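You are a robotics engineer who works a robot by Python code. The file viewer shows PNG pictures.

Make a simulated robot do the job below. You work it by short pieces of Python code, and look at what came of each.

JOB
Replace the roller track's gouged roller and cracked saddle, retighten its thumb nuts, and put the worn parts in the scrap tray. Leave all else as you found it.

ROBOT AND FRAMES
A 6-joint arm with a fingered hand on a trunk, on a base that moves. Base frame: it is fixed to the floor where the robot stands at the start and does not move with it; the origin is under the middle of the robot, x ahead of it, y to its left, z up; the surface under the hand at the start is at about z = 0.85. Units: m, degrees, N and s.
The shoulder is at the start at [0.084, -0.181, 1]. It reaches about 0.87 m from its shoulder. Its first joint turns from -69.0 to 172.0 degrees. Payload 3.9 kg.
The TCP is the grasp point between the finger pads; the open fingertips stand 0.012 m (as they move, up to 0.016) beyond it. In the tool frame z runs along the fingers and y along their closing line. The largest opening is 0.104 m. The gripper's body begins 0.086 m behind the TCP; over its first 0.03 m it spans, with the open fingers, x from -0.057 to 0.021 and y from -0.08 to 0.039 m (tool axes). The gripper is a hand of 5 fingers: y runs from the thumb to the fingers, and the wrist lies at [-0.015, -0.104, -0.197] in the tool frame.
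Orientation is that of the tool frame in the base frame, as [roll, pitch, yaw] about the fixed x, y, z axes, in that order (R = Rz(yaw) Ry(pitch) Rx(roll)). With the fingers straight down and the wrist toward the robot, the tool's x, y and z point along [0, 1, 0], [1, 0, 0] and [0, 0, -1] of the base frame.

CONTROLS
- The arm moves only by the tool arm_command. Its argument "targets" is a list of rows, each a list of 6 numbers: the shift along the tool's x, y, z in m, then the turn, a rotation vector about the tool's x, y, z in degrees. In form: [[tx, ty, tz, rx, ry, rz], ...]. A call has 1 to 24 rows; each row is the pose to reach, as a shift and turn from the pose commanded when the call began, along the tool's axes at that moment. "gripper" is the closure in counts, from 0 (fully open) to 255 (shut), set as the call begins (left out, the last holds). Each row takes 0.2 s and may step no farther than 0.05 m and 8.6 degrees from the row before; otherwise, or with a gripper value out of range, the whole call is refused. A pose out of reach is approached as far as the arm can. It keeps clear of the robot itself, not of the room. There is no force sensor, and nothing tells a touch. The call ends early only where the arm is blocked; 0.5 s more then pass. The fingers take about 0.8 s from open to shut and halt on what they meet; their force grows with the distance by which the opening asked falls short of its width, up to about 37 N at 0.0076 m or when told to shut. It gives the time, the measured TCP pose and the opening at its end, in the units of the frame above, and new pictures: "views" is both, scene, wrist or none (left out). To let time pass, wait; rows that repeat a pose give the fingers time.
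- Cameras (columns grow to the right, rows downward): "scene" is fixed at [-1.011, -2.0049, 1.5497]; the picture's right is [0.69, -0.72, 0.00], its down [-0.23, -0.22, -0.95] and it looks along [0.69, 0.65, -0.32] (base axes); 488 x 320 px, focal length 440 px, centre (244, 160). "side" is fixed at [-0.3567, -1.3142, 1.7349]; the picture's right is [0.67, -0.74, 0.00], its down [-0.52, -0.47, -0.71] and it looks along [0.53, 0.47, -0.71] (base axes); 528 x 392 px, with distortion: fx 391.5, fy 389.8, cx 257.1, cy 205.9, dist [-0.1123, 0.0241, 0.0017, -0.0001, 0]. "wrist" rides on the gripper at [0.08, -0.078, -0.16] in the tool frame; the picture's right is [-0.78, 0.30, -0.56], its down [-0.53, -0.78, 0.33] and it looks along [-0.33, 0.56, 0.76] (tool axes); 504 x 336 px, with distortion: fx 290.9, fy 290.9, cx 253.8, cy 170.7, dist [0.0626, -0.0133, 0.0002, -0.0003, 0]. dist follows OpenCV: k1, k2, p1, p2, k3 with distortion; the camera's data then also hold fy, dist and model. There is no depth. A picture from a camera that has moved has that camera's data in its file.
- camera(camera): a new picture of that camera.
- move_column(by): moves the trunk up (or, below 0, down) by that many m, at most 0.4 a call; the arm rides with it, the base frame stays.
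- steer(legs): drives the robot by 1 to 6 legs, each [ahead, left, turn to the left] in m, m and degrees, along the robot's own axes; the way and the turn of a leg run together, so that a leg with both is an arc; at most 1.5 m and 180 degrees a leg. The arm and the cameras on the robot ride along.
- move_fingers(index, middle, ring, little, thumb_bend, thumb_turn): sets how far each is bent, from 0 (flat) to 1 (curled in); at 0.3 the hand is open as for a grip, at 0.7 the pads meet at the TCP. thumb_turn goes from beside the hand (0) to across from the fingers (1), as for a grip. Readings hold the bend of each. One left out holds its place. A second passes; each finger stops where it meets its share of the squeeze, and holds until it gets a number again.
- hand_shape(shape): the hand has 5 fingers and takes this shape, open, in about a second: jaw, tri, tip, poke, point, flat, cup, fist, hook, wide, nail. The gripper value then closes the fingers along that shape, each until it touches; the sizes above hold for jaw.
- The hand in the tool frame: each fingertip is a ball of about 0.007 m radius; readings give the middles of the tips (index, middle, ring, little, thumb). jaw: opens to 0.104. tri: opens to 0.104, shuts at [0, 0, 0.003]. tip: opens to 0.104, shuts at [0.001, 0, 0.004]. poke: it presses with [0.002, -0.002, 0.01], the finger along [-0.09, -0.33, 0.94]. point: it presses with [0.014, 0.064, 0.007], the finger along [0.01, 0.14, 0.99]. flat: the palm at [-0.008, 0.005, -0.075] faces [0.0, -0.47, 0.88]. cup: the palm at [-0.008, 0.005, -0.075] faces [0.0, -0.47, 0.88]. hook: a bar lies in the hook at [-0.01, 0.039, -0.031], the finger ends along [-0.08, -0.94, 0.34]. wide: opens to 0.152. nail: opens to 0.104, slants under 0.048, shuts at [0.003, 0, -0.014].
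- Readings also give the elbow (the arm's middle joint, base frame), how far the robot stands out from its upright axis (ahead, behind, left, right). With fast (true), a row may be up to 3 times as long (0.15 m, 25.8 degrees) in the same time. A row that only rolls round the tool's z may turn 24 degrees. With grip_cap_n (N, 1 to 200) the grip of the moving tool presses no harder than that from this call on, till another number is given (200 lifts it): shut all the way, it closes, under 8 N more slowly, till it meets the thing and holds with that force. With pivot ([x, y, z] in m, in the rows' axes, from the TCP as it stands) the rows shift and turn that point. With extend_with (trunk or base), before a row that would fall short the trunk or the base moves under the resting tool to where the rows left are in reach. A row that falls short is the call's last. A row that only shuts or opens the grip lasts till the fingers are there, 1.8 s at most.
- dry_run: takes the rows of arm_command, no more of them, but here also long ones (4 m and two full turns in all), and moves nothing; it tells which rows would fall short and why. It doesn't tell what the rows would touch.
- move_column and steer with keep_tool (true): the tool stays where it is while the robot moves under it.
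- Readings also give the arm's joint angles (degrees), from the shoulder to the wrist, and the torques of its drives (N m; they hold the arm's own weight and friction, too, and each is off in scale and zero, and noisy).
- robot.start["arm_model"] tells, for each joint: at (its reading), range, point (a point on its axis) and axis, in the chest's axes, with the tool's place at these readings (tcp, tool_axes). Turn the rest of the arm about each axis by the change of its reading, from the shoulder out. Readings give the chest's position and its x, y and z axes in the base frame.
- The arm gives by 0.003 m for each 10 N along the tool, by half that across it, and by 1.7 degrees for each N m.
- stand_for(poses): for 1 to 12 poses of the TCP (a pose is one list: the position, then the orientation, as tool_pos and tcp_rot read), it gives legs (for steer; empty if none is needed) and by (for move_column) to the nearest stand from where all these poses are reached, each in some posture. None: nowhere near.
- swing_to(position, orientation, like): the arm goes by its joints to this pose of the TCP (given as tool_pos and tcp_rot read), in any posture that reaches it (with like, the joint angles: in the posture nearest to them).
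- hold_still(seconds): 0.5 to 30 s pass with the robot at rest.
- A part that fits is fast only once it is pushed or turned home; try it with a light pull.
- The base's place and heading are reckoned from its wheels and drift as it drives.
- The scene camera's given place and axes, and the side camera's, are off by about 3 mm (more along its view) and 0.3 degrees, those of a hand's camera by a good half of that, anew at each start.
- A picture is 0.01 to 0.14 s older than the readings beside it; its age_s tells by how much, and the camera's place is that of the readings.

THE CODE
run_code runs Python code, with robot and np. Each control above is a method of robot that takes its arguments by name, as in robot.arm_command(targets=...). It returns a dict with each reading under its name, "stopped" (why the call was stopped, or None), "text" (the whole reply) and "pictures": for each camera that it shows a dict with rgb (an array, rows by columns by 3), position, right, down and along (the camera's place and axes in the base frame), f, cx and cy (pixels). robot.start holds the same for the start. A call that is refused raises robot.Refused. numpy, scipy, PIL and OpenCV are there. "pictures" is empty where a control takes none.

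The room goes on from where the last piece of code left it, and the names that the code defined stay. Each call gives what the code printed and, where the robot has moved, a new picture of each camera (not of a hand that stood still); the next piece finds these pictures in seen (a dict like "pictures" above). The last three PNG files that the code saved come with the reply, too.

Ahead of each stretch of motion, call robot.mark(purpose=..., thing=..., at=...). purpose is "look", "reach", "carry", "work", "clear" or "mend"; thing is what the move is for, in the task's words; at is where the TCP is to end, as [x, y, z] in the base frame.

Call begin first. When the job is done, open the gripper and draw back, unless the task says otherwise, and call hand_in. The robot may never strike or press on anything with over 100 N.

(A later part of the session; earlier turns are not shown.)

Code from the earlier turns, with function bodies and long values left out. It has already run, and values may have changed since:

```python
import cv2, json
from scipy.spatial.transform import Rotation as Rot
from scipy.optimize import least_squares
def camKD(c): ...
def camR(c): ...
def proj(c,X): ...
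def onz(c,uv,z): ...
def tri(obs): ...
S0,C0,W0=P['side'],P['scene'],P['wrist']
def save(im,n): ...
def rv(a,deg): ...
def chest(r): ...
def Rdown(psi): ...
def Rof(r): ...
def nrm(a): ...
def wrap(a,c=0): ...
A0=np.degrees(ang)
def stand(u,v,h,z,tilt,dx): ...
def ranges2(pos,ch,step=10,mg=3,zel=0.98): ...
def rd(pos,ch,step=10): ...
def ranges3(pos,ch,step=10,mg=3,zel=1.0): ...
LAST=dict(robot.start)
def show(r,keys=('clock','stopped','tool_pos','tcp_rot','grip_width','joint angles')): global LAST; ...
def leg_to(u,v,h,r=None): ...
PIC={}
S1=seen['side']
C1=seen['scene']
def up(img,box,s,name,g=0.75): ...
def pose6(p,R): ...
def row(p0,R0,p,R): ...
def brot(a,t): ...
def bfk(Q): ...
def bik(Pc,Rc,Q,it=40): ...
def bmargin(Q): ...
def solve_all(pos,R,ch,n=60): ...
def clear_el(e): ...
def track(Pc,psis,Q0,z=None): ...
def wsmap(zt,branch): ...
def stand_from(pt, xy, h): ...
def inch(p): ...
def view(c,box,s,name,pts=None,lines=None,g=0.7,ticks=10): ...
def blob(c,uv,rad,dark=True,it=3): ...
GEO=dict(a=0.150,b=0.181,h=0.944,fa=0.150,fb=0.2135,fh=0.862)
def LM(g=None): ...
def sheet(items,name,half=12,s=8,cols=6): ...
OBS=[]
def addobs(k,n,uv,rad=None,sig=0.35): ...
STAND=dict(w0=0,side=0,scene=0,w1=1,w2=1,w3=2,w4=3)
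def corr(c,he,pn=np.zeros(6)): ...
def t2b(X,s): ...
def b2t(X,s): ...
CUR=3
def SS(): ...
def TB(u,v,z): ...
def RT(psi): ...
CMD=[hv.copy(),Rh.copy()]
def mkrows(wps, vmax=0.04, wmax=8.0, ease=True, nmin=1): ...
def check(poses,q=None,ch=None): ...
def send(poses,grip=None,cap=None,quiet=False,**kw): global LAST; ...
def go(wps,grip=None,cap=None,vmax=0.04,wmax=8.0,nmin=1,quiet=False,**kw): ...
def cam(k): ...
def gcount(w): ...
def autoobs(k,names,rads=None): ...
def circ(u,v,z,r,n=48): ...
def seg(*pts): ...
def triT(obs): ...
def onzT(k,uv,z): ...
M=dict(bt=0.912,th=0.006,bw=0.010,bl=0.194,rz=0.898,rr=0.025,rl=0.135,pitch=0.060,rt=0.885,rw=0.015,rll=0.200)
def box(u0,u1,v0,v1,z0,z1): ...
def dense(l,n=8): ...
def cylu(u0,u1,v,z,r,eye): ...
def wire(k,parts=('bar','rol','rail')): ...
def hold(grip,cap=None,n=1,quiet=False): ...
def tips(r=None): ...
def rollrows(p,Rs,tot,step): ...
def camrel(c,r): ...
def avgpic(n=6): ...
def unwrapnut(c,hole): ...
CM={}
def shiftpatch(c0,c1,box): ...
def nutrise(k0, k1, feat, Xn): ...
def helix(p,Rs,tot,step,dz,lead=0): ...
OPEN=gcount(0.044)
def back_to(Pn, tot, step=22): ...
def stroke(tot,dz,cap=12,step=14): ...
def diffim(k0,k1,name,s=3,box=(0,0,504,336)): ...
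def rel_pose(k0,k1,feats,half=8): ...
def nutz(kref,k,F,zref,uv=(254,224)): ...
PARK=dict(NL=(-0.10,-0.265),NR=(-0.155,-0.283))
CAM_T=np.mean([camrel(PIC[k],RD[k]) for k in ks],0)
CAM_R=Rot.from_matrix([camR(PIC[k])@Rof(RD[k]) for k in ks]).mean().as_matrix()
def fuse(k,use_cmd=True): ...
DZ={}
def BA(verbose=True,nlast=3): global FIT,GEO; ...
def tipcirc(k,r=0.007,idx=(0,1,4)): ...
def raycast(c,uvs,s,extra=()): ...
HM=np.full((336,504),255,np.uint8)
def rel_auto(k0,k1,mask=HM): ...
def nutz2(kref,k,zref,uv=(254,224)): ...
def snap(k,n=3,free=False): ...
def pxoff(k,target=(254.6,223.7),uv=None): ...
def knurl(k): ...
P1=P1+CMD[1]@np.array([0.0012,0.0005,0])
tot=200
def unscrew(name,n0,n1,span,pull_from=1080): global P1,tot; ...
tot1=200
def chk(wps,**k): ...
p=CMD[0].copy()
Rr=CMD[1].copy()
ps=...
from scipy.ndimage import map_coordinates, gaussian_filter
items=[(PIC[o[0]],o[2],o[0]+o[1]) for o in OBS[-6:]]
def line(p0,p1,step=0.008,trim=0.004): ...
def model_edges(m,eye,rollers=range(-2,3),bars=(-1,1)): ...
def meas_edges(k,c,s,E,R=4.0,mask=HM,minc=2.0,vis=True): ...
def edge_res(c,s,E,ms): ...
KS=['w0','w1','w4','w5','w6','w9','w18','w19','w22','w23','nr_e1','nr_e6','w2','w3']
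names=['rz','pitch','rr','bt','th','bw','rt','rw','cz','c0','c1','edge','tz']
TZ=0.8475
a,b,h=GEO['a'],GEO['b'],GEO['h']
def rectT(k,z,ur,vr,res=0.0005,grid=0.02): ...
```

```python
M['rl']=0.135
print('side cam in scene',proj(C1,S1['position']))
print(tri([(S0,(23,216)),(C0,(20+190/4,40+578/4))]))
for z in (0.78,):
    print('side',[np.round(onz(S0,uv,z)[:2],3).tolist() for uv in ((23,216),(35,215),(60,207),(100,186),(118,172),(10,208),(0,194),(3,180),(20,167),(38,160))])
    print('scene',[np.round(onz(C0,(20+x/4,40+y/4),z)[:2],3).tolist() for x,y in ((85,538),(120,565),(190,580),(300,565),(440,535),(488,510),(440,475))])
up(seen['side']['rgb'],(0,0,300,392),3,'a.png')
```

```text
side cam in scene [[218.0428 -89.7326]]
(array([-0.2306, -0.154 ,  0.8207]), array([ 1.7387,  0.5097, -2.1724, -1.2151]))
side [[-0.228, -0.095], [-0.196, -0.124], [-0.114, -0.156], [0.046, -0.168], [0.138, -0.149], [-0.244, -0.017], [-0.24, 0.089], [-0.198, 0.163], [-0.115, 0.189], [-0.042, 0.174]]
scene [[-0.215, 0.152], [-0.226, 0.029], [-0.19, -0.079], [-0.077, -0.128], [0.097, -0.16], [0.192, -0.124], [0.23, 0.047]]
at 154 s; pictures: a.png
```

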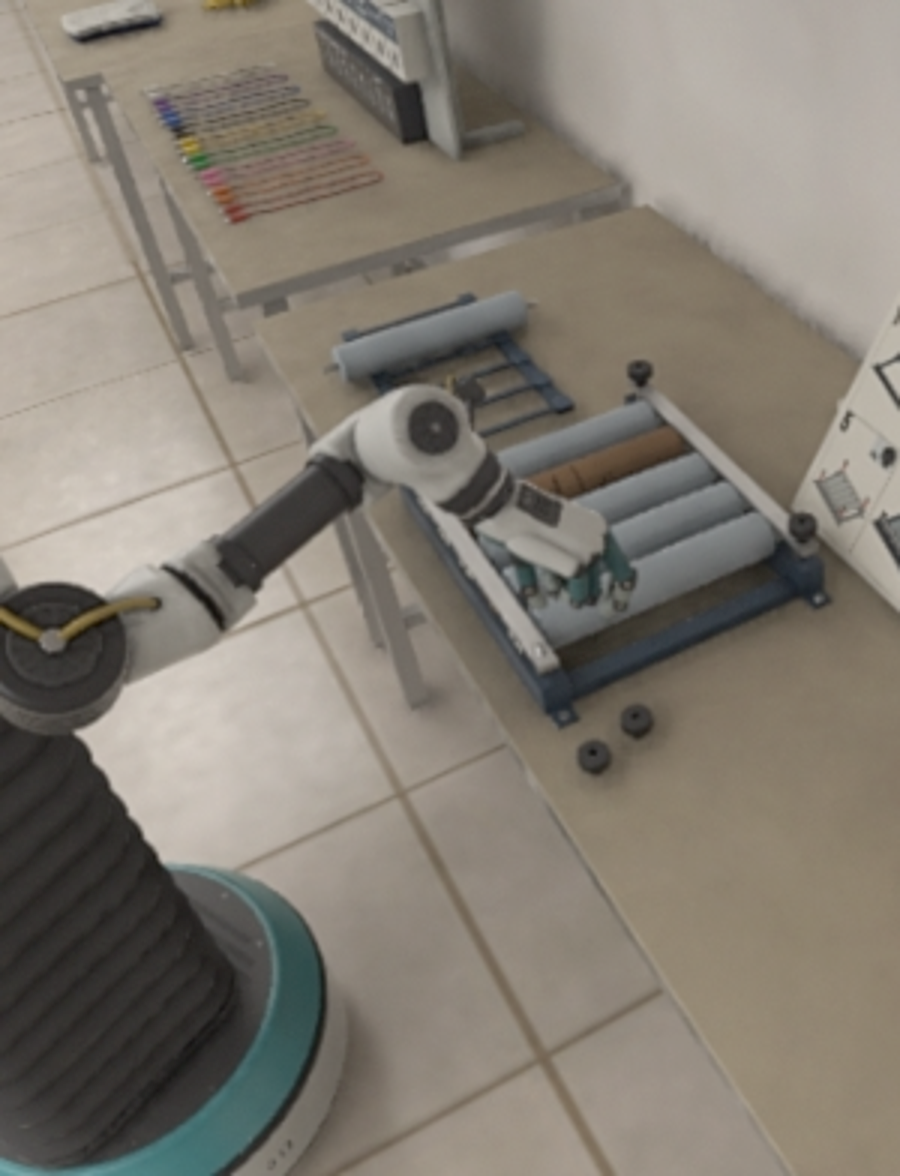

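```python
def reachmap(psi,zs=(0.895,0.98)):
    xs=np.arange(0.26,0.76,0.03);ys=np.arange(0.05,-0.76,-0.05);OK=True
    for z in zs:
        Pc=np.array([[x,y,z-1.351] for x in xs for y in ys]);n=len(Pc)
        Pm=np.tile([0.52,-0.38,z-1.351],(n,1));Q=np.tile([20,10,0,95,10,-80,0.],(n,1))
        for f in np.linspace(0,1,5): Q,e,pts=bik(Pm,np.tile(Rdown(psi*f),(n,1,1)),Q,15)
        ok=np.ones(n,bool)
        for f in np.linspace(0,1,8):
            Q,e,pts=bik(Pm+(Pc-Pm)*f,np.tile(Rdown(psi),(n,1,1)),Q,15);ok&=(e<1e-3)
        OK=OK&ok&(bmargin(Q)>3)&clear_el(pts[:,2])&(Q[:,3]>32)&(Q[:,1]<80)
    return xs,ys,OK.reshape(len(xs),len(ys))
maps={p:reachmap(p) for p in (-90,-45,0,30,60,90)}
xs,ys,_=maps[0]
print('     '+'   '.join('%-17s'%('psi %d'%p) for p in maps));print('y=0.05..-0.75 step .05')
for i in range(len(xs)-1,-1,-1): print('%.2f '%xs[i]+'   '.join(''.join('#' if o else '.' for o in maps[p][2][i]) for p in maps))
```

```text
psi -90             psi -45             psi 0               psi 30              psi 60              psi 90           
y=0.05..-0.75 step .05
0.74 .................   .................   .................   .................   .................   .................
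0.71 .................   .................   ....###..........   .................   .................   .................
0.68 .................   .....###.........   ...######........   ..#####..........   .................   .................
0.65 .................   .....######......   ....######.......   ...######........   .#####...........   .................
0.62 .................   ......######.....   .....#######.....   ...#######.......   ..######.........   .................
0.59 .....######......   ......#######....   .....#######.....   ....#######......   ..#######........   .#####...........
0.56 ......######.....   ......########...   .....########....   ....########.....   ...#######.......   ..######.........
0.53 .......######....   .......########..   .....#########...   ....########.....   ...########......   ..#...###........
0.50 .......#######...   .......########..   .....#########...   ....#########....   ...########......   .......###.......
0.47 .......########..   .......#########.   .....##########..   ....#########....   ....########.....   ......#####......
0.44 .......#########.   .......#########.   ......#########..   ....##########...   ....########.....   ......#####......
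0.41 .......#########.   .......######.###   ......###.....#..   .....####...##...   ....#########....   .....#######.....
0.38 .......#..#######   .......####.....#   ......###......#.   .....###.........   ....#####..##....   .....#######.....
0.35 ...........######   .......###.......   ......##.........   ......#.......#..   ....###......#...   .....########....
0.32 ...........#....#   .......##........   .................   .................   .....#.......#...   .....###...##....
0.29 ..........#......   .................   .................   .................   .................   ....###......#...
0.26 .................   .................   .................   .................   .................   .............#...
at 154 s; pictures: none, as the robot has not moved
```

```python
def base_T(r=None):
    x,y,th=(r or LAST)['robot x, y, heading'];p=b2t([x,y,0],SS());return p[0],p[1],th-A0-SS()[2]
def leg_T(u,v,hd):
    x,y,th=LAST['robot x, y, heading'];bb=TB(u,v,0);dth=wrap(hd+A0+SS()[2]-th)
    d=(rv([0,0,1],-th)@np.array([bb[0]-x,bb[1]-y,0]))[:2];t=np.radians(dth)
    Vm=np.eye(2) if abs(t)<1e-4 else np.array([[np.sin(t),-(1-np.cos(t))],[1-np.cos(t),np.sin(t)]])/t
    return [float(z) for z in np.r_[np.linalg.solve(Vm,d),dth]]
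def sweep(lg,pts=None,n=6):
    # where the base and points riding with it go, in track coordinates
    x,y,th=LAST['robot x, y, heading'];pts=[CMD[0]] if pts is None else pts;B0=np.array([x,y,0])
    for f in np.linspace(0,1,n):
        t=np.radians(lg[2]*f);Vm=np.eye(2) if abs(t)<1e-4 else np.array([[np.sin(t),-(1-np.cos(t))],[1-np.cos(t),np.sin(t)]])/t
        B=B0+rv([0,0,1],th)@np.r_[Vm@np.array(lg[:2])*f,0]
        print(np.round(b2t(B,SS())[:2],3),[np.round(b2t(B+rv([0,0,1],lg[2]*f)@(np.array(p)-B0),SS()),3).tolist() for p in pts])
def drive(legs,keep=False):
    global LAST,CUR
    x0,y0,t0=LAST['robot x, y, heading'];c0=chest(LAST)
    r=robot.steer(legs=legs,**({'keep_tool':True} if keep else {}));LAST=r
    x1,y1,t1=r['robot x, y, heading']
    if not keep:
        Rz=rv([0,0,1],t1-t0);CMD[0]=np.array([x1,y1,0])+Rz@(CMD[0]-[x0,y0,0]);CMD[1]=Rz@CMD[1]
    FIT['S'][CUR+1]=FIT['S'][CUR].copy();CUR+=1
    print('t',r['clock'],'stop',r['stopped'],'base',np.round(base_T(),3),'tcp',b2t(r['tool_pos'],SS()),'dp',np.round((r['tool_pos']-CMD[0])*1e3,1),'dr',np.round(Rot.from_matrix(Rof(r)@CMD[1].T).as_rotvec(degrees=True),2),'w',r['grip_width'])
    if r['stopped']: print(r['text'])
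    return r
print(base_T());lg=leg_T(-0.487,0.125,30);print(lg);sweep(lg,[CMD[0],LAST['elbow']])
```

```text
(np.float64(-0.7694540467172715), np.float64(0.16434008933182775), np.float64(25.974385350280162))
[0.23100797954472838, -0.16732217145047623, 4.0256146497198415]
[-0.769  0.164] [[-0.12, -0.2, 0.985], [-0.52, -0.203, 1.149]]
[-0.713  0.155] [[-0.058, -0.2, 0.985], [-0.458, -0.209, 1.149]]
[-0.657  0.146] [[0.003, -0.2, 0.985], [-0.397, -0.214, 1.149]]
[-0.6    0.138] [[0.064, -0.198, 0.985], [-0.335, -0.218, 1.149]]
[-0.544  0.131] [[0.125, -0.196, 0.985], [-0.274, -0.221, 1.149]]
[-0.487  0.125] [[0.187, -0.193, 0.985], [-0.212, -0.224, 1.149]]
at 154 s; pictures: none, as the robot has not moved
```

```python
robot.mark(purpose='reach',thing='far right thumb nut',at=list(TB(a,-b,h-0.004)))
r=drive([lg])
go([(TB(a,-b,h+0.04),RT(-75)),(TB(a,-b,h+0.028),RT(-110))],wmax=8.5)
snap('w24',free=True)
view(cam('w24'),(100,130,340,336),5,'a.png',lines=[circ(a,-b,h,0.015)],pts=[t2b(x,SS()) for x in LM().values()])
```

```text
t 156.7 stop None base [-0.489  0.126 30.174] tcp [ 0.1847 -0.1859  0.9889] dp [-0.2  4.2  3.9] dr [-0.29 -0.28  0.12] w 0.0486
t 159.4 stop None dp mm [2.2 2.2 0.6] dr [-0.1  0.1  0.3] w 0.0486 at [ 0.1538 -0.1752  0.9661]
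at 159 s; pictures: scene, wrist, side, a.png
```

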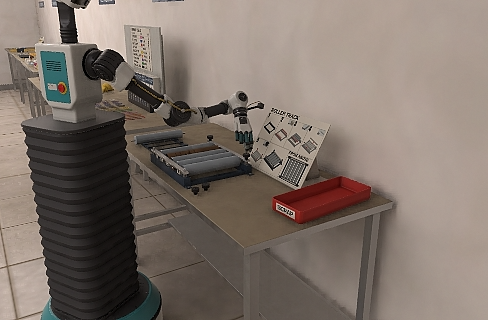

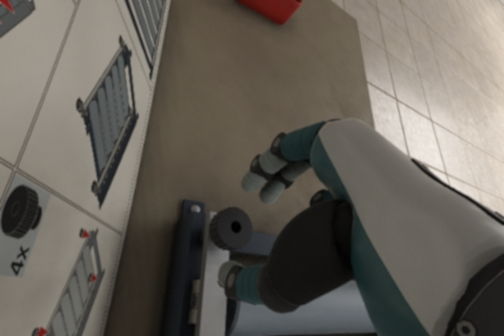

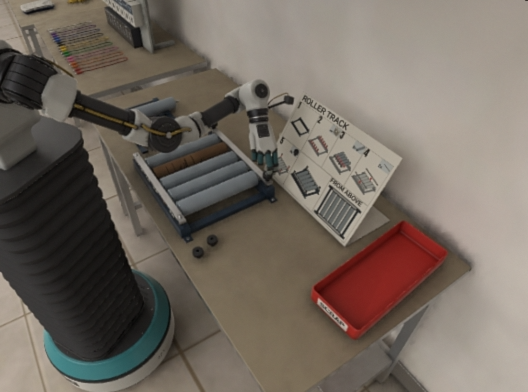

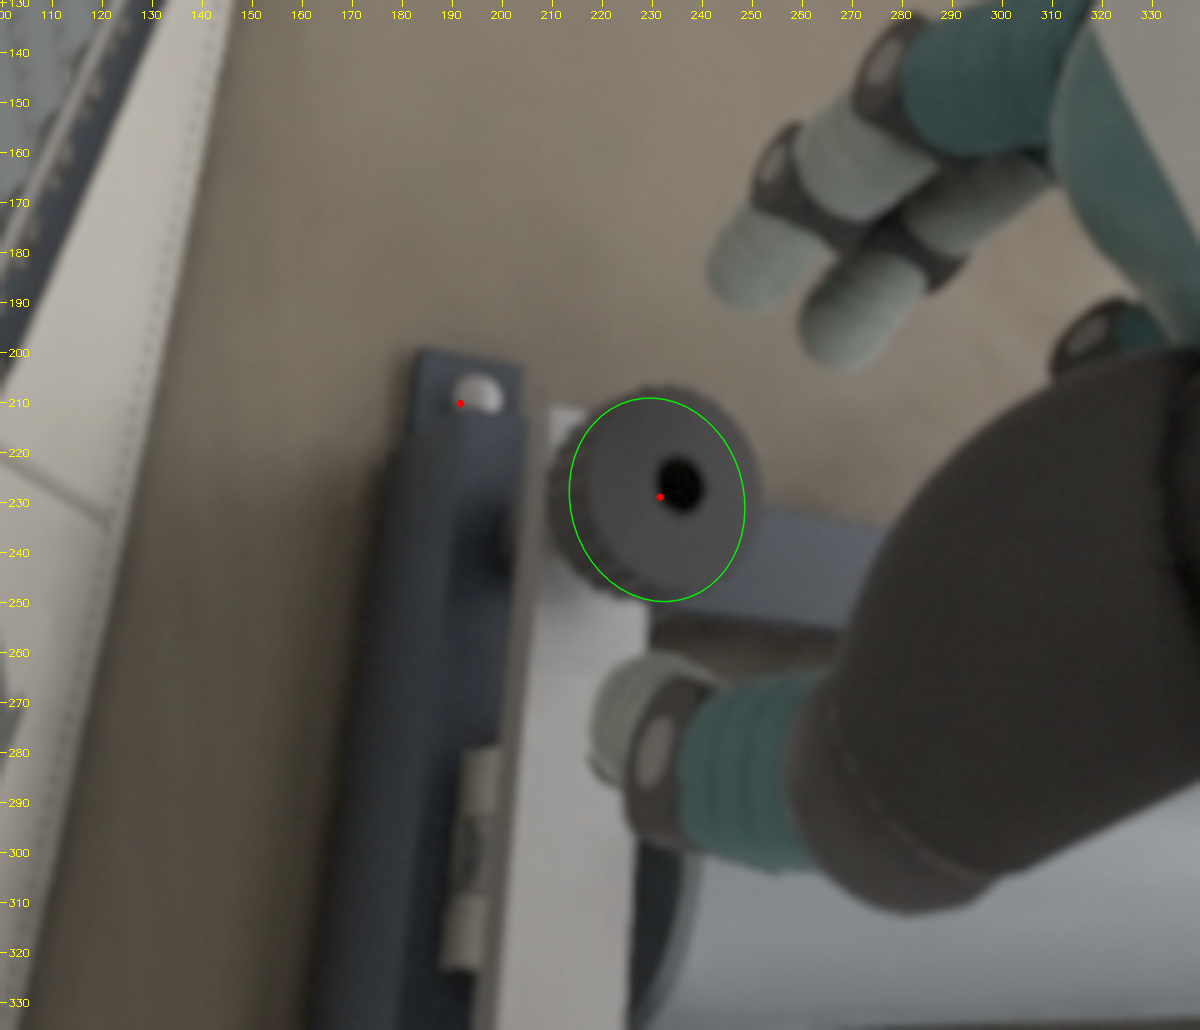

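```python
STATE=dict(rollers=[-2,-1,0,1,2],bars=[-1,1])
RACK=dict(u0=-0.100,u1=0.077,v0=0.265,p=0.066,z=0.864)
def all_edges(eye): return model_edges(M,eye,STATE['rollers'],STATE['bars'])+EXTRA(eye)
def EXTRA(eye): return []
def resync(k):
    fuse(k,False);d=PIC[k]['tp']-CMD[0];dy=Rot.from_matrix(PIC[k]['tR']@CMD[1].T).as_rotvec(degrees=True)[2]
    CMD[0]=CMD[0]+np.r_[d[:2],0];CMD[1]=rv([0,0,1],dy)@CMD[1];CM[k]=(CMD[0].copy(),CMD[1].copy());fuse(k,True);print('resync',np.round(d*1e3,1),round(dy,2))
def localize(keys,Rs=(9,5,3),mask=None,prior=(0.01,0.01,0.7),show_=None,edges=True):
    keys=[keys] if isinstance(keys,str) else keys;st=STAND[keys[0]];s0=FIT['S'][st].copy();x=np.r_[s0,np.zeros(6*len(keys))]
    base={k:corr(PIC[k],FIT['he']) for k in keys};L=LM();mask=HM if mask is None else mask
    for R_ in Rs:
        EE={};MS={}
        for j,k in enumerate(keys):
            c=corr(base[k],np.zeros(6),x[3+6*j:9+6*j]);EE[k]=all_edges(b2t(c['position'],x[:3]));MS[k]=meas_edges(k,c,x[:3],EE[k],R_,mask) if edges else []
        def res(x):
            r=[]
            for j,k in enumerate(keys):
                c=corr(base[k],np.zeros(6),x[3+6*j:9+6*j]);r.append(edge_res(c,x[:3],EE[k],MS[k])/max(R_/3,1))
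                for o in OBS:
                    if o[0]==k:
                        X=L[o[1]]+[0,0,DZ.get((k,o[1]),0)] if isinstance(o[1],str) else np.array(o[1])
                        r.append(np.tile((proj(c,t2b(X,x[:3]))[0]-o[2])/(o[3]*3*max(R_/3,1)),5))
            n=sum(map(len,r));rr=np.concatenate(r);rr=np.sign(rr)*0.6*np.sqrt(np.log1p((rr/0.6)**2))
            return np.r_[rr,(x[:3]-s0)/prior,x[3:]/np.tile(np.r_[[0.0006]*3,[0.09]*3],len(keys))]
        f=least_squares(res,x,x_scale=np.r_[0.001,0.001,0.1,np.tile([0.001]*3+[0.1]*3,len(keys))]);x=f.x
    FIT['S'][st]=x[:3]
    for j,k in enumerate(keys): FIT['P'][k]=x[3+6*j:9+6*j]
    sd=np.sqrt(np.diag(np.linalg.inv(f.jac.T@f.jac)))
    print('stand',st,'shift',np.round((x[:3]-s0)*[1e3,1e3,1],2),'sd',np.round(sd[:3]*[1e3,1e3,1],2),'n',[len(MS[k]) for k in keys],'med',np.round(np.median(np.abs(f.fun)),2),'pn',[np.round(FIT['P'][k][:3]*1e3,1).tolist() for k in keys])
    if show_:
        k=keys[-1];view(cam(k),(0,0,504,336),3,show_,lines=[t2b(dense([e[1],e[2]],30),x[:3]) for e in EE[k]],pts=t2b(np.array(list(L.values())),x[:3]),ticks=20)
def handT(k):
    c=cam(k);s=FIT['S'][STAND[k]];R0_=camR(c).T@Rot.from_rotvec(FIT['he'][3:],degrees=True).as_matrix()@CAM_R
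    p=c['position']-R0_@(CAM_T+CAM_R.T@FIT['he'][:3])
    return b2t(p,s),rv([0,0,1],-(A0+s[2]))@R0_
resync('w24');addobs('w24','nFR',(235.7,226.5),8);addobs('w24','fFR',(195.3,208.8),None,0.6)
localize('w24',show_='a.png');print(handT('w24')[0],b2t(CMD[0],SS()))
```

```text
resync [2.8 2.9 0.8] 0.33
stand 4 shift [-5.14 -1.36  0.56] sd [1.09 0.86 0.27] n [17] med 0.14 pn [[0.0, 0.0, 0.1]]
[ 0.157  -0.1733  0.9663] [ 0.1571 -0.1732  0.9655]
at 159 s; pictures: a.png
```

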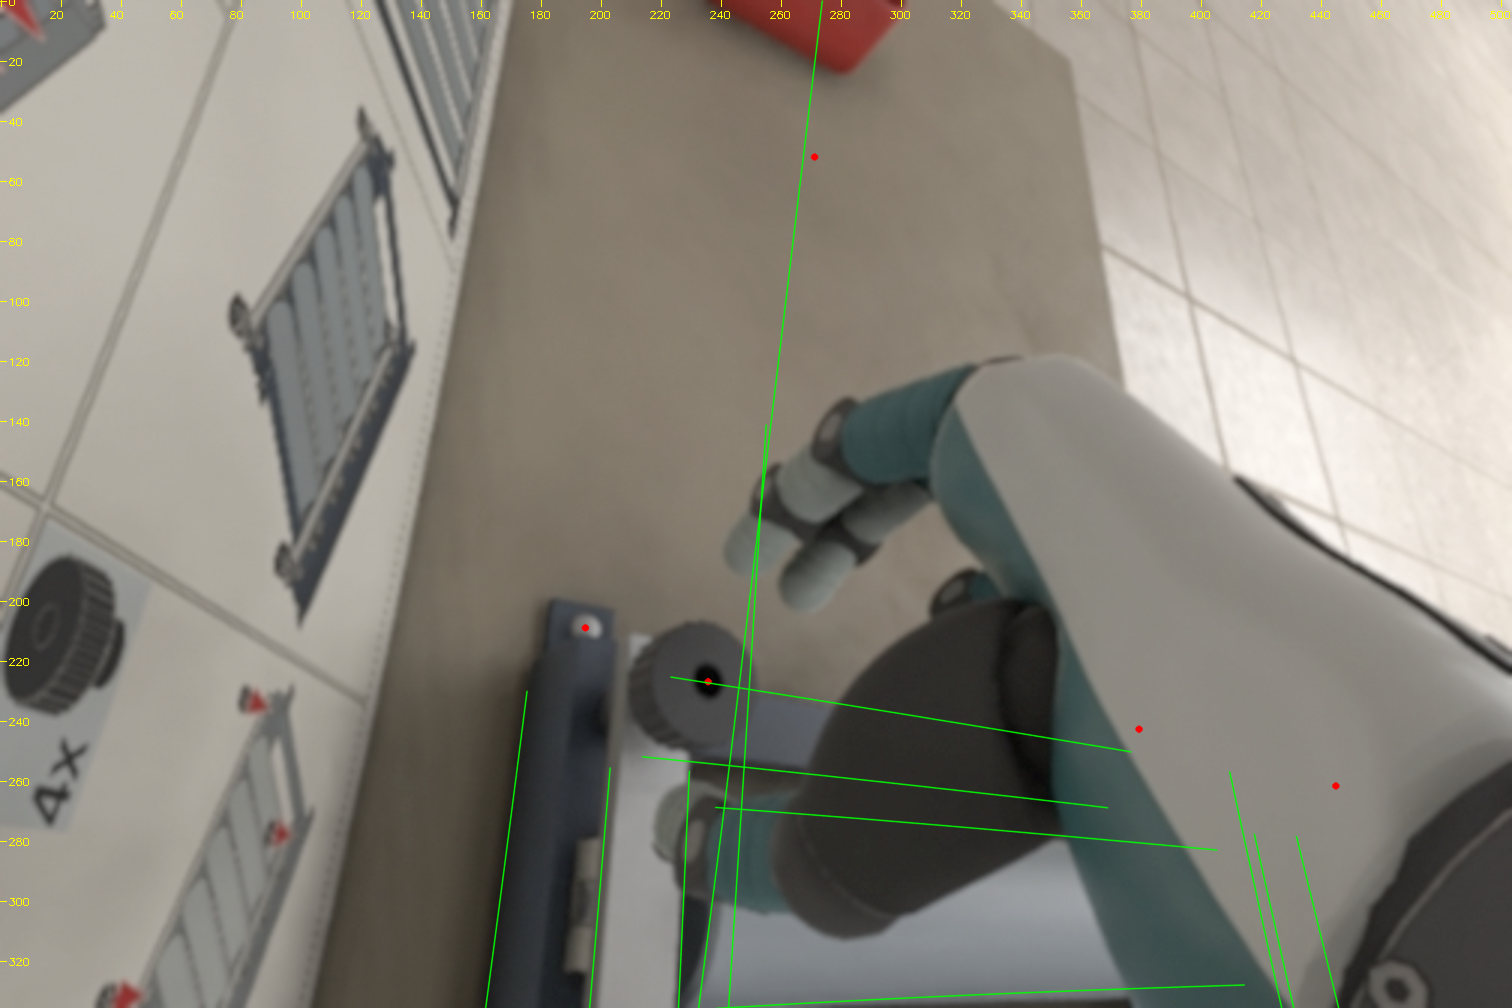

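```python
for lo,hi in ((-125,80),(-120,75),(-115,70)):
    print(lo,hi,check([(TB(a,-b,h-0.002),RT(p)) for p in list(range(-110,lo-1,-5))+list(range(lo,hi+1,5))]))
go([(TB(a,-b,h+0.015),RT(-116)),(TB(a,-b,h-0.004),RT(-120))],vmax=0.015,grip=OPEN);snap('fr_s0',free=True);print(pxoff('fr_s0'))
```

```text
-125 80 {'margin': 8.4, 'elbow': -0.223, 'err': 0.0, 'q': [29.0, 54.0, 46.0, 82.0, -86.0, -86.0]}
-120 75 {'margin': 8.4, 'elbow': -0.223, 'err': 0.0, 'q': [23.0, 56.0, 52.0, 86.0, -81.0, -79.0]}
-115 70 {'margin': 8.4, 'elbow': -0.223, 'err': 0.0, 'q': [18.0, 58.0, 57.0, 89.0, -76.0, -72.0]}
t 161.4 stop None dp mm [-2.   0.1  1.7] dr [-0.3 -0.   0.1] w 0.0445 at [ 0.1503 -0.1784  0.9352]
[ 1.5791 -1.053 ]
at 161 s; pictures: scene, wrist, side
```

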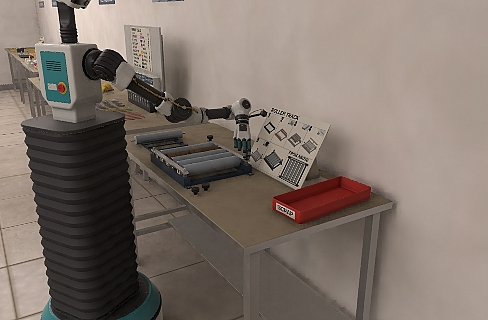

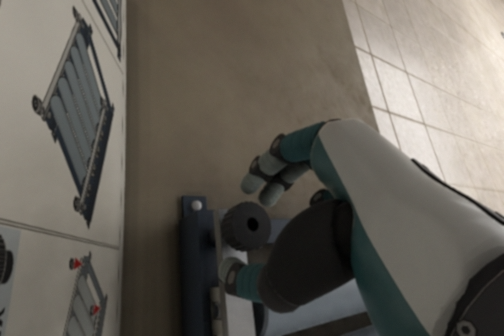

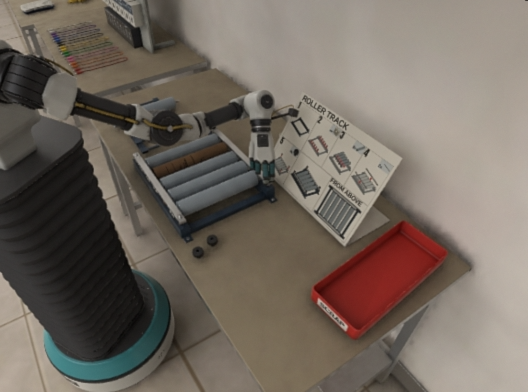

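```python
print(check([(TB(a,-b,h-0.002),RT(p)) for p in range(-120,86,5)]))
robot.mark(purpose='work',thing='far right thumb nut',at=list(CMD[0]))
def first_stroke(name,span,corr_):
    global P1,tot,tot1
    P1=CMD[0]+CMD[1]@np.array([corr_[0],corr_[1],0.0003]);Rs=CMD[1].copy()
    r=send([(P1,Rs)]*6+helix(P1,Rs,52,8,0.0002),grip=255,cap=26,quiet=True);print(r['clock'],np.round(tips()*1e3,1).tolist(),r['joint torques']);snap(name+'_m',1)
    r=send(helix(CMD[0],CMD[1].copy(),span-52,14,0.0005),cap=12,fast=True);print(np.round(tips()*1e3,1).tolist(),r['joint torques']);snap(name+'_e1')
    print(pxoff(name+'_m'),pxoff(name+'_e1'));tot=tot1=span
first_stroke('fr',205,(0.0009,-0.0005))
```

```text
{'margin': 8.4, 'elbow': -0.223, 'err': 0.0, 'q': [36.0, 52.0, 38.0, 76.0, -91.0, -94.0]}
164.6 [[8.6, 18.1, 3.9], [-8.5, 16.8, 2.6], [1.9, -21.2, 2.7]] [10.28, 10.08, -0.05, 5.75, -0.99, -0.23, -0.04]
t 167.6 stop None dp mm [-0.9 -0.7  1.5] dr [-0.2 -0.5 -0.4] w 0.0241 at [ 0.1526 -0.1789  0.9354]
[[8.6, 18.1, 3.9], [-9.0, 17.2, 4.1], [1.9, -21.2, 2.7]] [11.15, 14.37, -0.07, 3.95, -0.78, 0.5, -0.2]
[ 1.5461 -0.9383] [ 1.7641 -0.5539]
at 168 s; pictures: scene, wrist, side
```

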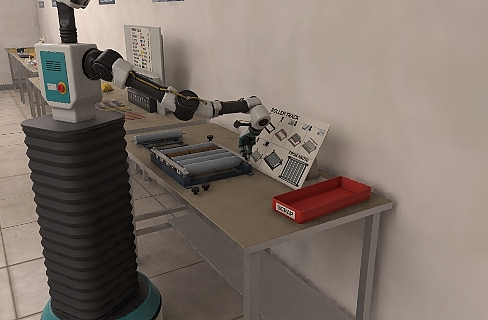

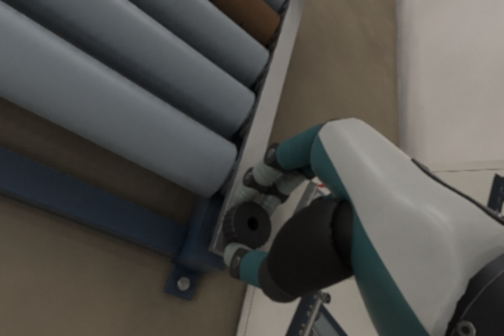

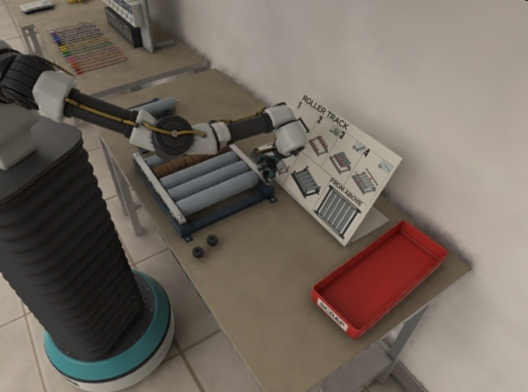

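```python
P1=P1+[0,0,-0.0015]
def raycast(c,uvs,s,extra=()):
    K,D=camKD(c);p=cv2.undistortPoints(np.array(uvs,float).reshape(-1,1,2),K,D)[:,0]
    d=np.c_[p,np.ones(len(p))]@camR(c)@rv([0,0,1],A0+s[2]);o=b2t(c['position'],s)
    t=np.where(d[:,2]<-0.05,-o[2]/np.minimum(d[:,2],-0.05),20.)
    B=[(-0.209,0.46,-0.75,0.75,0.82,TZ),(-0.25,0.46,0.83,2.3,0.82,TZ),(0.46,0.5,-5,5,0,3),(-0.137,0.137,0.173,0.197,TZ,0.865),(-0.137,0.137,-0.197,-0.173,TZ,0.865),(-0.112,-0.088,0.253,0.61,TZ,0.86),(0.065,0.089,0.253,0.61,TZ,0.86)]
    for su in (-1,1):
        B+=[(su*a-0.015,su*a+0.015,-0.199,0.199,TZ,0.886)]
        if su in STATE['bars']: B+=[(su*a-0.01,su*a+0.01,-0.194,0.194,0.905,0.912)]
    for u0,u1,v0,v1,z0,z1 in B+list(extra):
        with np.errstate(divide='ignore',invalid='ignore'):
            t0=(np.array([u0,v0,z0])-o)/d;t1=(np.array([u1,v1,z1])-o)/d
        tn=np.minimum(t0,t1).max(1);tf=np.maximum(t0,t1).min(1);t=np.where((tn<tf)&(tn>0)&(tn<t),tn,t)
    nb=nrm([0.268,0,-0.146]);tt=((np.array([0.215,0,TZ])-o)@nb)/(d@nb);hp=o+d*tt[:,None]
    t=np.where((tt>0)&(tt<t)&(hp[:,1]<-0.05)&(hp[:,1]>-0.48)&(hp[:,2]>TZ)&(hp[:,2]<1.12),tt,t)
    for vc,zc in [(i*0.064,0.8945) for i in STATE['rollers']]+STATE.get('rack',[]):
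        oc=o[1:]-[vc,zc];A=(d[:,1:]**2).sum(1);Bq=d[:,1:]@oc;dis=Bq**2-A*(oc@oc-0.025**2)
        tt=(-Bq-np.sqrt(np.maximum(dis,0)))/A;ok=(dis>0)&(np.abs(o[0]+tt*d[:,0])<0.135)&(tt<t)&(tt>0);t=np.where(ok,tt,t)
    return t2b(o+d*t[:,None],s)
STATE['rack']=[(0.496,0.878)]
unscrew('fr',2,7,210)
```

```text
2 176.6 tot 415 start [-1.1  0.9] end [0.2 1.1] rise (np.float64(0.81), np.float64(0.12), 27) exp 0.73 J [10.63, 14.17, 0.08, 4.57] [[7.3, 19.4, 4.3], [-8.9, 17.9, 4.1], [0.4, -20.4, 3.1]]
3 185.4 tot 625 start [-1.   0.3] end [0.8 1.1] rise (np.float64(1.7), np.float64(0.29), 27) exp 1.46 J [11.19, 13.57, 0.09, 3.71] [[9.2, 18.5, 4.1], [-9.0, 18.0, 4.0], [0.9, -20.3, 3.2]]
4 194.5 tot 835 start [-0.7  1.2] end [0.5 0.6] rise (np.float64(2.14), np.float64(0.11), 27) exp 2.19 J [11.86, 13.75, -0.23, 4.75] [[9.1, 18.3, 4.3], [-8.9, 19.7, 3.9], [0.1, -20.1, 3.0]]
5 203.5 tot 1045 start [-0.5  1.7] end [1.2 0.9] rise (np.float64(2.75), np.float64(0.06), 27) exp 2.92 J [11.8, 13.69, -0.02, 4.74] [[7.9, 19.9, 3.8], [-9.7, 17.8, 3.3], [1.0, -20.3, 3.2]]
6 213.6 tot 1255 start [-0.1  0.2] end [-0.3  0.7] rise (np.float64(7.12), np.float64(1.52), 27) exp 3.65 J [10.73, 13.98, -0.05, 4.65] [[9.1, 18.1, 2.9], [-9.2, 19.0, 3.2], [-0.5, -20.3, 3.0]]
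free
at 214 s; pictures: scene, wrist, side
```

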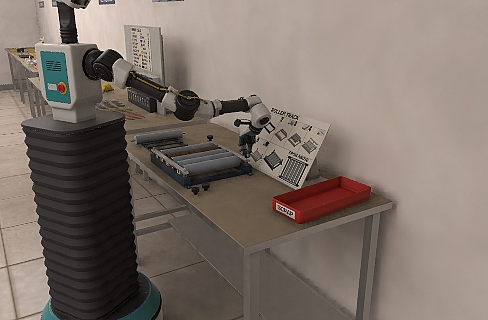

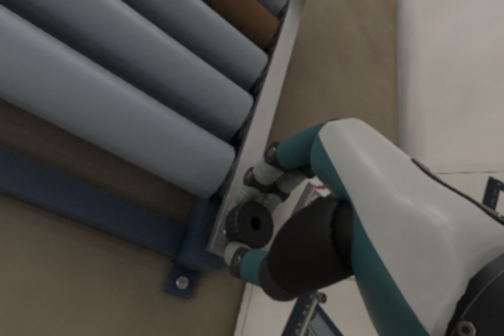

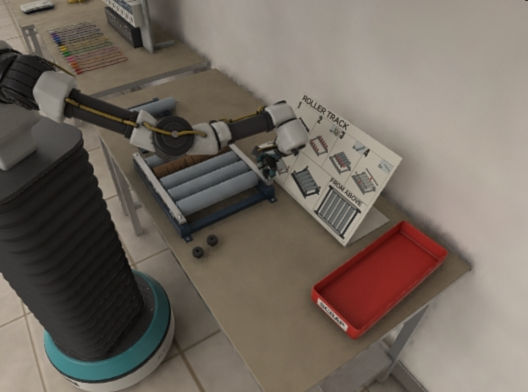

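```python
PARK.update(FR=(0.225,0.085),FL=(0.222,0.155))
for k in ('FR','FL'):
    print(k,[ (psi,chk([(TB(a,-b+0.02,0.97),RT(70)),(TB(0.2,0.02,0.97),RT(psi+10)),(TB(*PARK[k],0.945),RT(psi)),(TB(*PARK[k],0.867),RT(psi))])['margin']) for psi in (-10,10,20,30,45)])
robot.mark(purpose='carry',thing='far right thumb nut',at=list(TB(*PARK['FR'],0.868)))
def liftoff(k):
    send([(CMD[0]+[0,0,z],CMD[1].copy()) for z in (0.004,0.011,0.019)],quiet=True);snap(k,free=True);print(pxoff(k))
liftoff('w25')
```

```text
FR [(-10, 27.8), (10, 28.1), (20, 27.9), (30, 27.5), (45, 27.5)]
FL [(-10, 22.6), (10, 27.8), (20, 27.6), (30, 28.0), (45, 25.5)]
[-0.3972  0.5722]
at 215 s; pictures: scene, wrist, side
```

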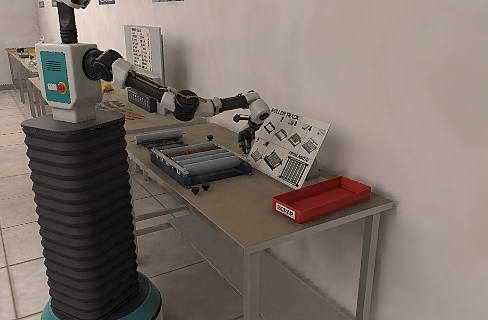

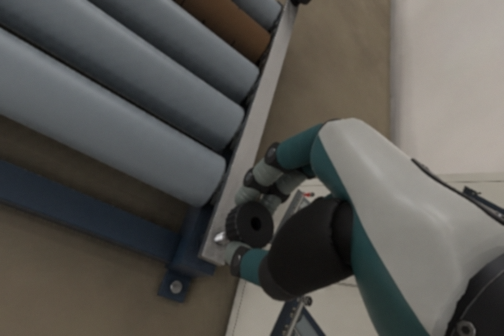

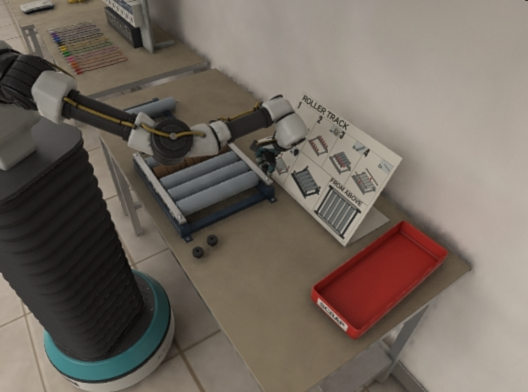

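```python
go([(TB(a+0.005,-b+0.03,0.972),RT(78)),(TB(0.205,0.02,0.972),RT(40)),(TB(*PARK['FR'],0.945),RT(25)),(TB(*PARK['FR'],0.877),RT(25))],wmax=8.5)
snap('w26',free=True);print(pxoff('w26'))
addobs('fr_s0','nFR',(254,224),9);addobs('fr_e1','nFR',(254,224),9);DZ[('fr_e1','nFR')]=0.0007
localize(['w24','fr_s0','fr_e1','w25','w26'],show_='a.png');print(handT('w26')[0],b2t(CMD[0],SS()))
```

```text
t 217.8 stop None dp mm [-2.9 -1.9  1.9] dr [-0.3 -0.2  0.1] w 0.0229 at [0.2227 0.0824 0.8789]
[-0.142  -0.0265]
stand 4 shift [ 1.87 -0.09 -0.45] sd [0.37 0.38 0.08] n [26, 25, 121, 123, 16] med 0.34 pn [[-0.0, -0.4, 0.3], [0.1, -0.3, 0.1], [0.7, 0.2, 0.4], [-0.3, 0.5, -0.1], [-0.5, 0.0, -0.3]]
Traceback (most recent call last):
  File "code70", line 5, in <module>
    localize(['w24','fr_s0','fr_e1','w25','w26'],show_='a.png');print(handT('w26')[0],b2t(CMD[0],SS()))
    ~~~~~~~~^^^^^^^^^^^^^^^^^^^^^^^^^^^^^^^^^^^^^^^^^^^^^^^^^^^
  File "code65", line 32, in localize
    k=keys[-1];view(cam(k),(0,0,504,336),3,show_,lines=[t2b(dense([e[1],e[2]],30),x[:3]) for e in EE[k]],pts=t2b(np.array(list(L.values())),x[:3]),ticks=20)
               ~~~~^^^^^^^^^^^^^^^^^^^^^^^^^^^^^^^^^^^^^^^^^^^^^^^^^^^^^^^^^^^^^^^^^^^^^^^^^^^^^^^^^^^^^^^^^^^^^^^^^^^^^^^^^^^^^^^^^^^^^^^^^^^^^^^^^^^^^^^^^
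  File "code25", line 9, in view
    for p in proj(c,pts): cv2.circle(im,f(p),3*16,(255,0,0),-1,cv2.LINE_AA,4)
                          ~~~~~~~~~~^^^^^^^^^^^^^^^^^^^^^^^^^^^^^^^^^^^^^^^^^
cv2.error: OpenCV(4.12.0) :-1: error: (-5:Bad argument) in function 'circle'
> Overload resolution failed:
>  - Can't parse 'center'. Sequence item with index 0 has a wrong type
>  - Can't parse 'center'. Sequence item with index 0 has a wrong type
at 218 s; pictures: scene, wrist, side
```

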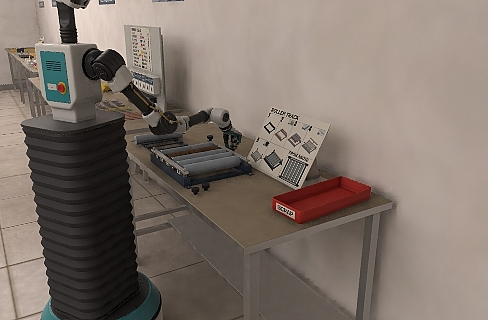

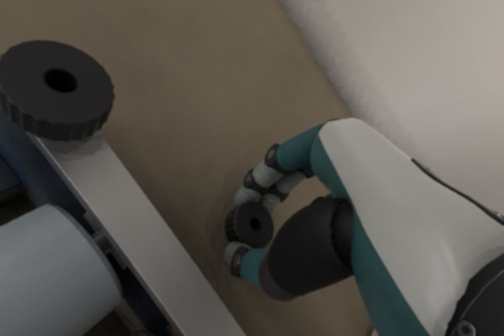

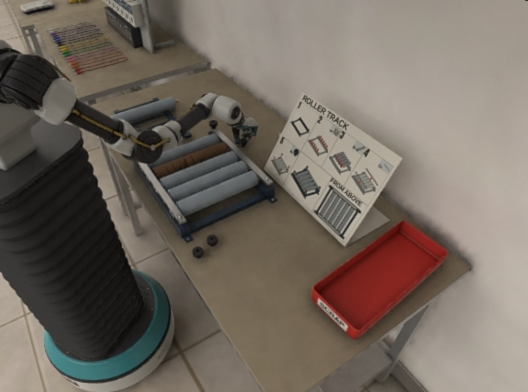

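```python
def infov(c,X):
    d=np.atleast_2d(X)-c['position'];dep=d@np.array(c['along']);return (dep>0.02)&(np.linalg.norm(d,axis=1)<1.6*dep)
_view=view
def view(c,box,s,name,pts=None,lines=None,**k):
    if pts is not None:
        pts=np.atleast_2d(np.array(pts));pts=pts[infov(c,pts)];pts=pts if len(pts) else None
    if lines is not None:
        lines=[np.array(L)[infov(c,np.array(L))] for L in lines];lines=[L for L in lines if len(L)>1]
    return _view(c,box,s,name,pts,lines,**k)
def setdown(dz=-0.0105):
    p=CMD[0].copy();Rr=CMD[1].copy();send([(p+[0,0,dz*f],Rr) for f in (0.55,0.9,1)])
def letgo(wps,w=0.048,**k):
    p=CMD[0].copy();Rr=CMD[1].copy();ps=[(p,Rr),(p+[0,0,0.012],Rr),(p+[0,0,0.038],Rr)]
    c0=[CMD[0].copy(),CMD[1].copy()];CMD[0],CMD[1]=ps[-1];rest=mkrows(wps,**k);CMD[0],CMD[1]=c0
    c=check(ps+rest);assert c['margin']>1 and c['err']<0.002 and c['elbow']<0.012,c
    return send(ps+rest,grip=gcount(w))
PARKED={}
setdown();snap('w27');print(rel_auto('w26','w27')[1:]);PARKED['FR']=handT('w26')[0]
for lo,hi in ((-80,110),(-75,115),(-70,105)):
    print(lo,hi,check([(TB(a,b,h-0.002),RT(p)) for p in list(range(25,lo-1,-5))+list(range(lo,hi+1,5))]))
robot.mark(purpose='reach',thing='far left thumb nut',at=list(TB(a,b,h-0.004)))
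letgo([(TB(*PARK['FR'],0.965),RT(15)),(TB(a,b,h+0.04),RT(-50)),(TB(a,b,h+0.026),RT(-72))],wmax=8.5)
snap('w28',free=True);addobs('w26','nFL',blob(PIC['w26'],(60,80),22),None,0.8);addobs('w28','nFL',proj(cam('w28'),TB(a,b,h))[0],8)
localize(['w24','fr_s0','fr_e1','w25','w26','w28'],show_='a.png');print(handT('w28')[0],b2t(CMD[0],SS()))
```

```text
t 218.6 stop None dp mm [-1.2 -2.   2.8] dr [-0.  -0.3  0.1] w 0.0229 at [0.2219 0.0841 0.8693]
(array([ 0.0012,  0.0013, -0.0113,  0.2055, -0.0391, -0.2448]), 117)
-80 110 {'margin': 3.5, 'elbow': -0.044, 'err': 0.0, 'q': [53.0, 15.0, 39.0, 46.0, -93.0, -90.0]}
-75 115 {'margin': 3.1, 'elbow': -0.044, 'err': 0.0, 'q': [60.0, 15.0, 25.0, 44.0, -92.0, -99.0]}
-70 105 {'margin': 15.7, 'elbow': -0.044, 'err': 0.0, 'q': [49.0, 16.0, 46.0, 47.0, -93.0, -83.0]}
t 223.1 stop None dp mm [-2.1  1.1 -0.3] dr [-0.2 -0.  -0.2] w 0.0492 at [0.15   0.1784 0.9632]
stand 4 shift [ 0.22  0.36 -0.04] sd [0.32 0.32 0.07] n [26, 24, 121, 123, 16, 55] med 0.34 pn [[0.0, -0.2, 0.3], [0.2, -0.1, 0.1], [0.8, 0.5, 0.4], [-0.3, 0.7, -0.1], [-0.5, -0.6, -0.5], [-0.3, -0.2, 0.4]]
[0.1507 0.177  0.9637] [0.152  0.1776 0.9635]
at 223 s; pictures: scene, wrist, side, a.png
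```

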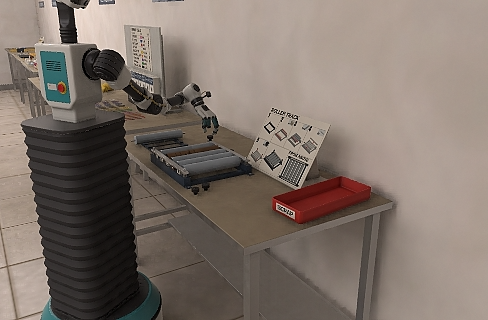

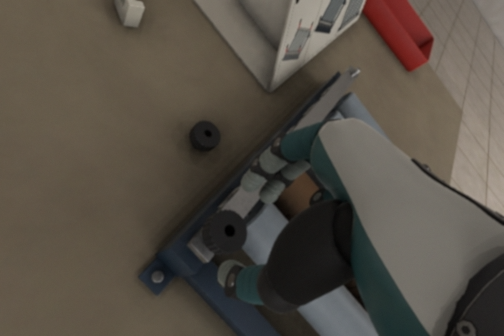

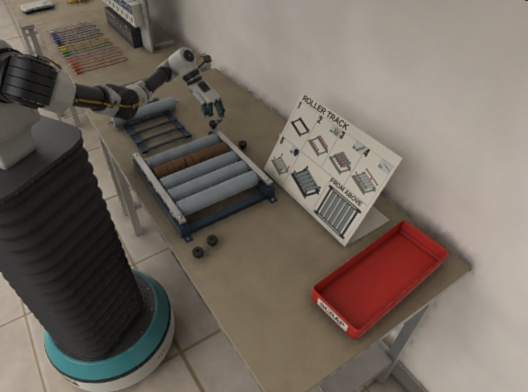

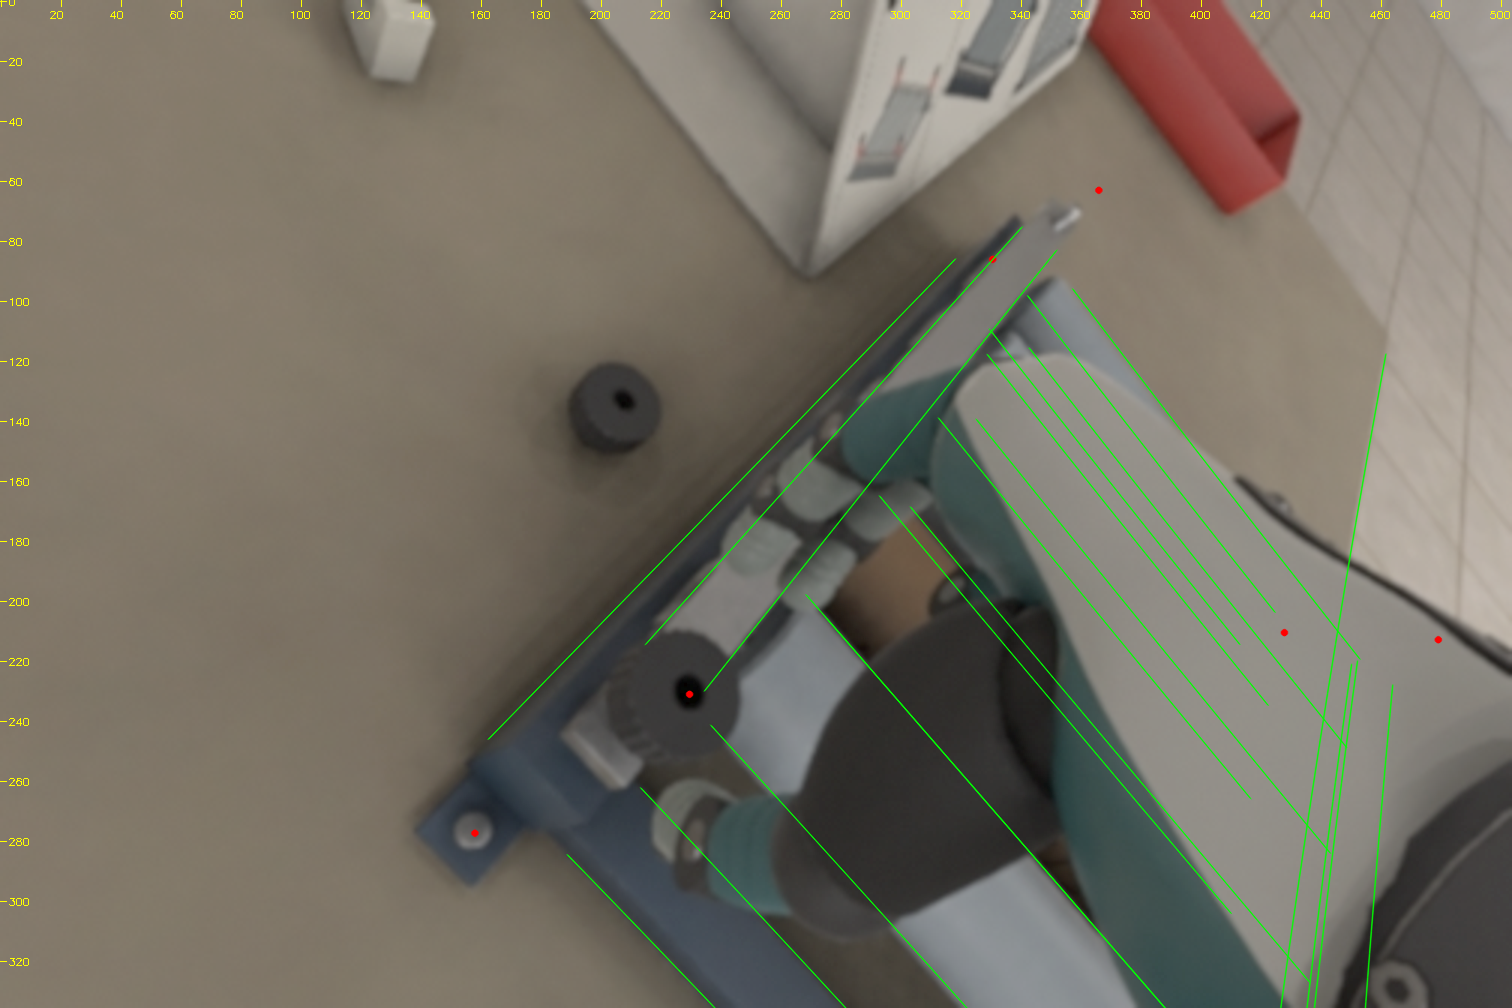

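```python
go([(TB(a+0.001,b+0.0006,h-0.004),RT(-72))],vmax=0.015,grip=OPEN);snap('fl_s0',free=True);o=pxoff('fl_s0');print(o)
robot.mark(purpose='work',thing='far left thumb nut',at=list(CMD[0]))
if np.abs(o).max()<2.5: first_stroke('fl',180,o*0.0006)
```

```text
t 224.2 stop None dp mm [-0.6  0.6  1.3] dr [-0.1  0.1  0.1] w 0.0439 at [0.1526 0.179  0.9348]
[0.7646 0.0247]
228.0 [[9.9, 16.9, 4.4], [-7.4, 17.1, 4.3], [1.2, -19.8, 2.9]] [17.08, -1.22, -0.19, 6.6, -0.88, 0.61, 0.03]
t 230.6 stop None dp mm [-1.3  0.9 -0.3] dr [-0.   0.2  0.1] w 0.023 at [0.1522 0.1792 0.9336]
[[9.1, 16.6, 3.8], [-7.4, 17.1, 4.3], [1.6, -22.4, 2.7]] [18.32, 3.37, 0.06, 5.8, -0.32, -0.34, 0.02]
[ 0.5876 -0.2496] [ 0.502  -0.6016]
at 231 s; pictures: scene, wrist, side
```

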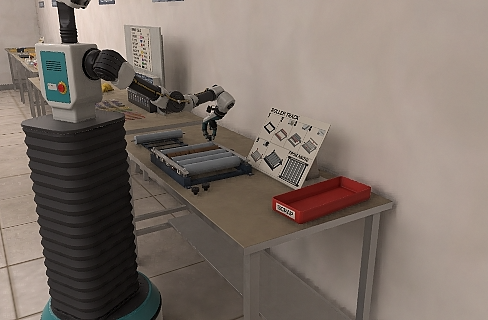

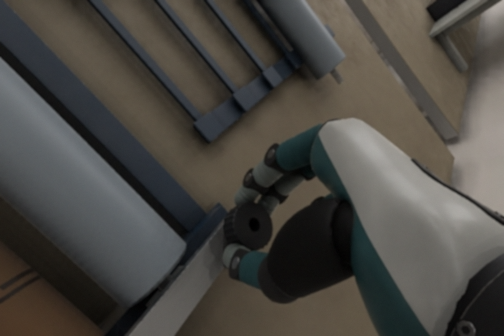

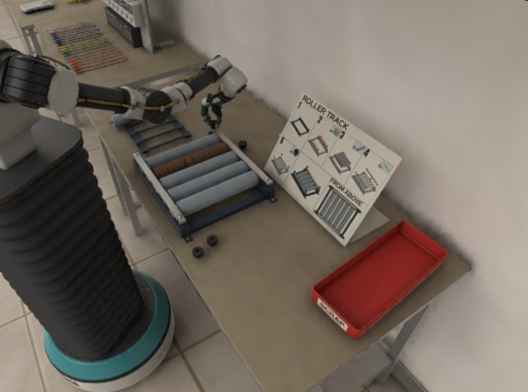

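```python
unscrew('fl',2,8,180,pull_from=1100)
```

```text
2 239.2 tot 360 start [-0.6  0.6] end [0.5 0.1] rise (np.float64(0.81), np.float64(0.01), 63) exp 0.62 J [21.53, 2.68, -0.27, 7.16] [[9.9, 17.2, 3.3], [-8.7, 18.0, 3.2], [1.1, -20.5, 3.7]]
3 246.9 tot 540 start [-1.3  0.5] end [0.  1.5] rise (np.float64(1.47), np.float64(0.02), 63) exp 1.25 J [21.59, 2.71, -0.07, 7.44] [[9.4, 18.7, 3.4], [-9.3, 18.7, 4.1], [-0.6, -20.4, 3.6]]
4 254.6 tot 720 start [-1.1  1.9] end [-0.  1.] rise (np.float64(2.1), np.float64(0.11), 63) exp 1.88 J [20.35, 2.19, 0.04, 6.55] [[8.8, 18.4, 3.5], [-8.8, 19.4, 3.0], [0.0, -20.2, 2.5]]
5 262.4 tot 900 start [-0.5  0.2] end [0.2 0. ] rise (np.float64(2.55), np.float64(0.03), 63) exp 2.5 J [18.87, 3.43, -0.21, 6.28] [[9.8, 17.1, 5.1], [-8.7, 18.5, 4.4], [0.9, -20.8, 2.9]]
6 270.5 tot 1080 start [-0.4  1.4] end [0.2 0.9] rise (np.float64(3.31), np.float64(0.03), 63) exp 3.12 J [20.9, 2.11, -0.17, 7.01] [[8.8, 17.9, 3.0], [-8.1, 18.0, 4.5], [1.2, -20.5, 2.7]]
7 279.0 tot 1260 start [-0.7  0.9] end [-0.1  1.1] rise (np.float64(7.95), np.float64(0.75), 63) exp 3.75 J [19.32, 3.17, -0.11, 6.53] [[8.7, 18.9, 3.6], [-8.3, 18.5, 4.7], [1.3, -19.7, 2.6]]
free
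at 279 s; pictures: scene, wrist, side
```

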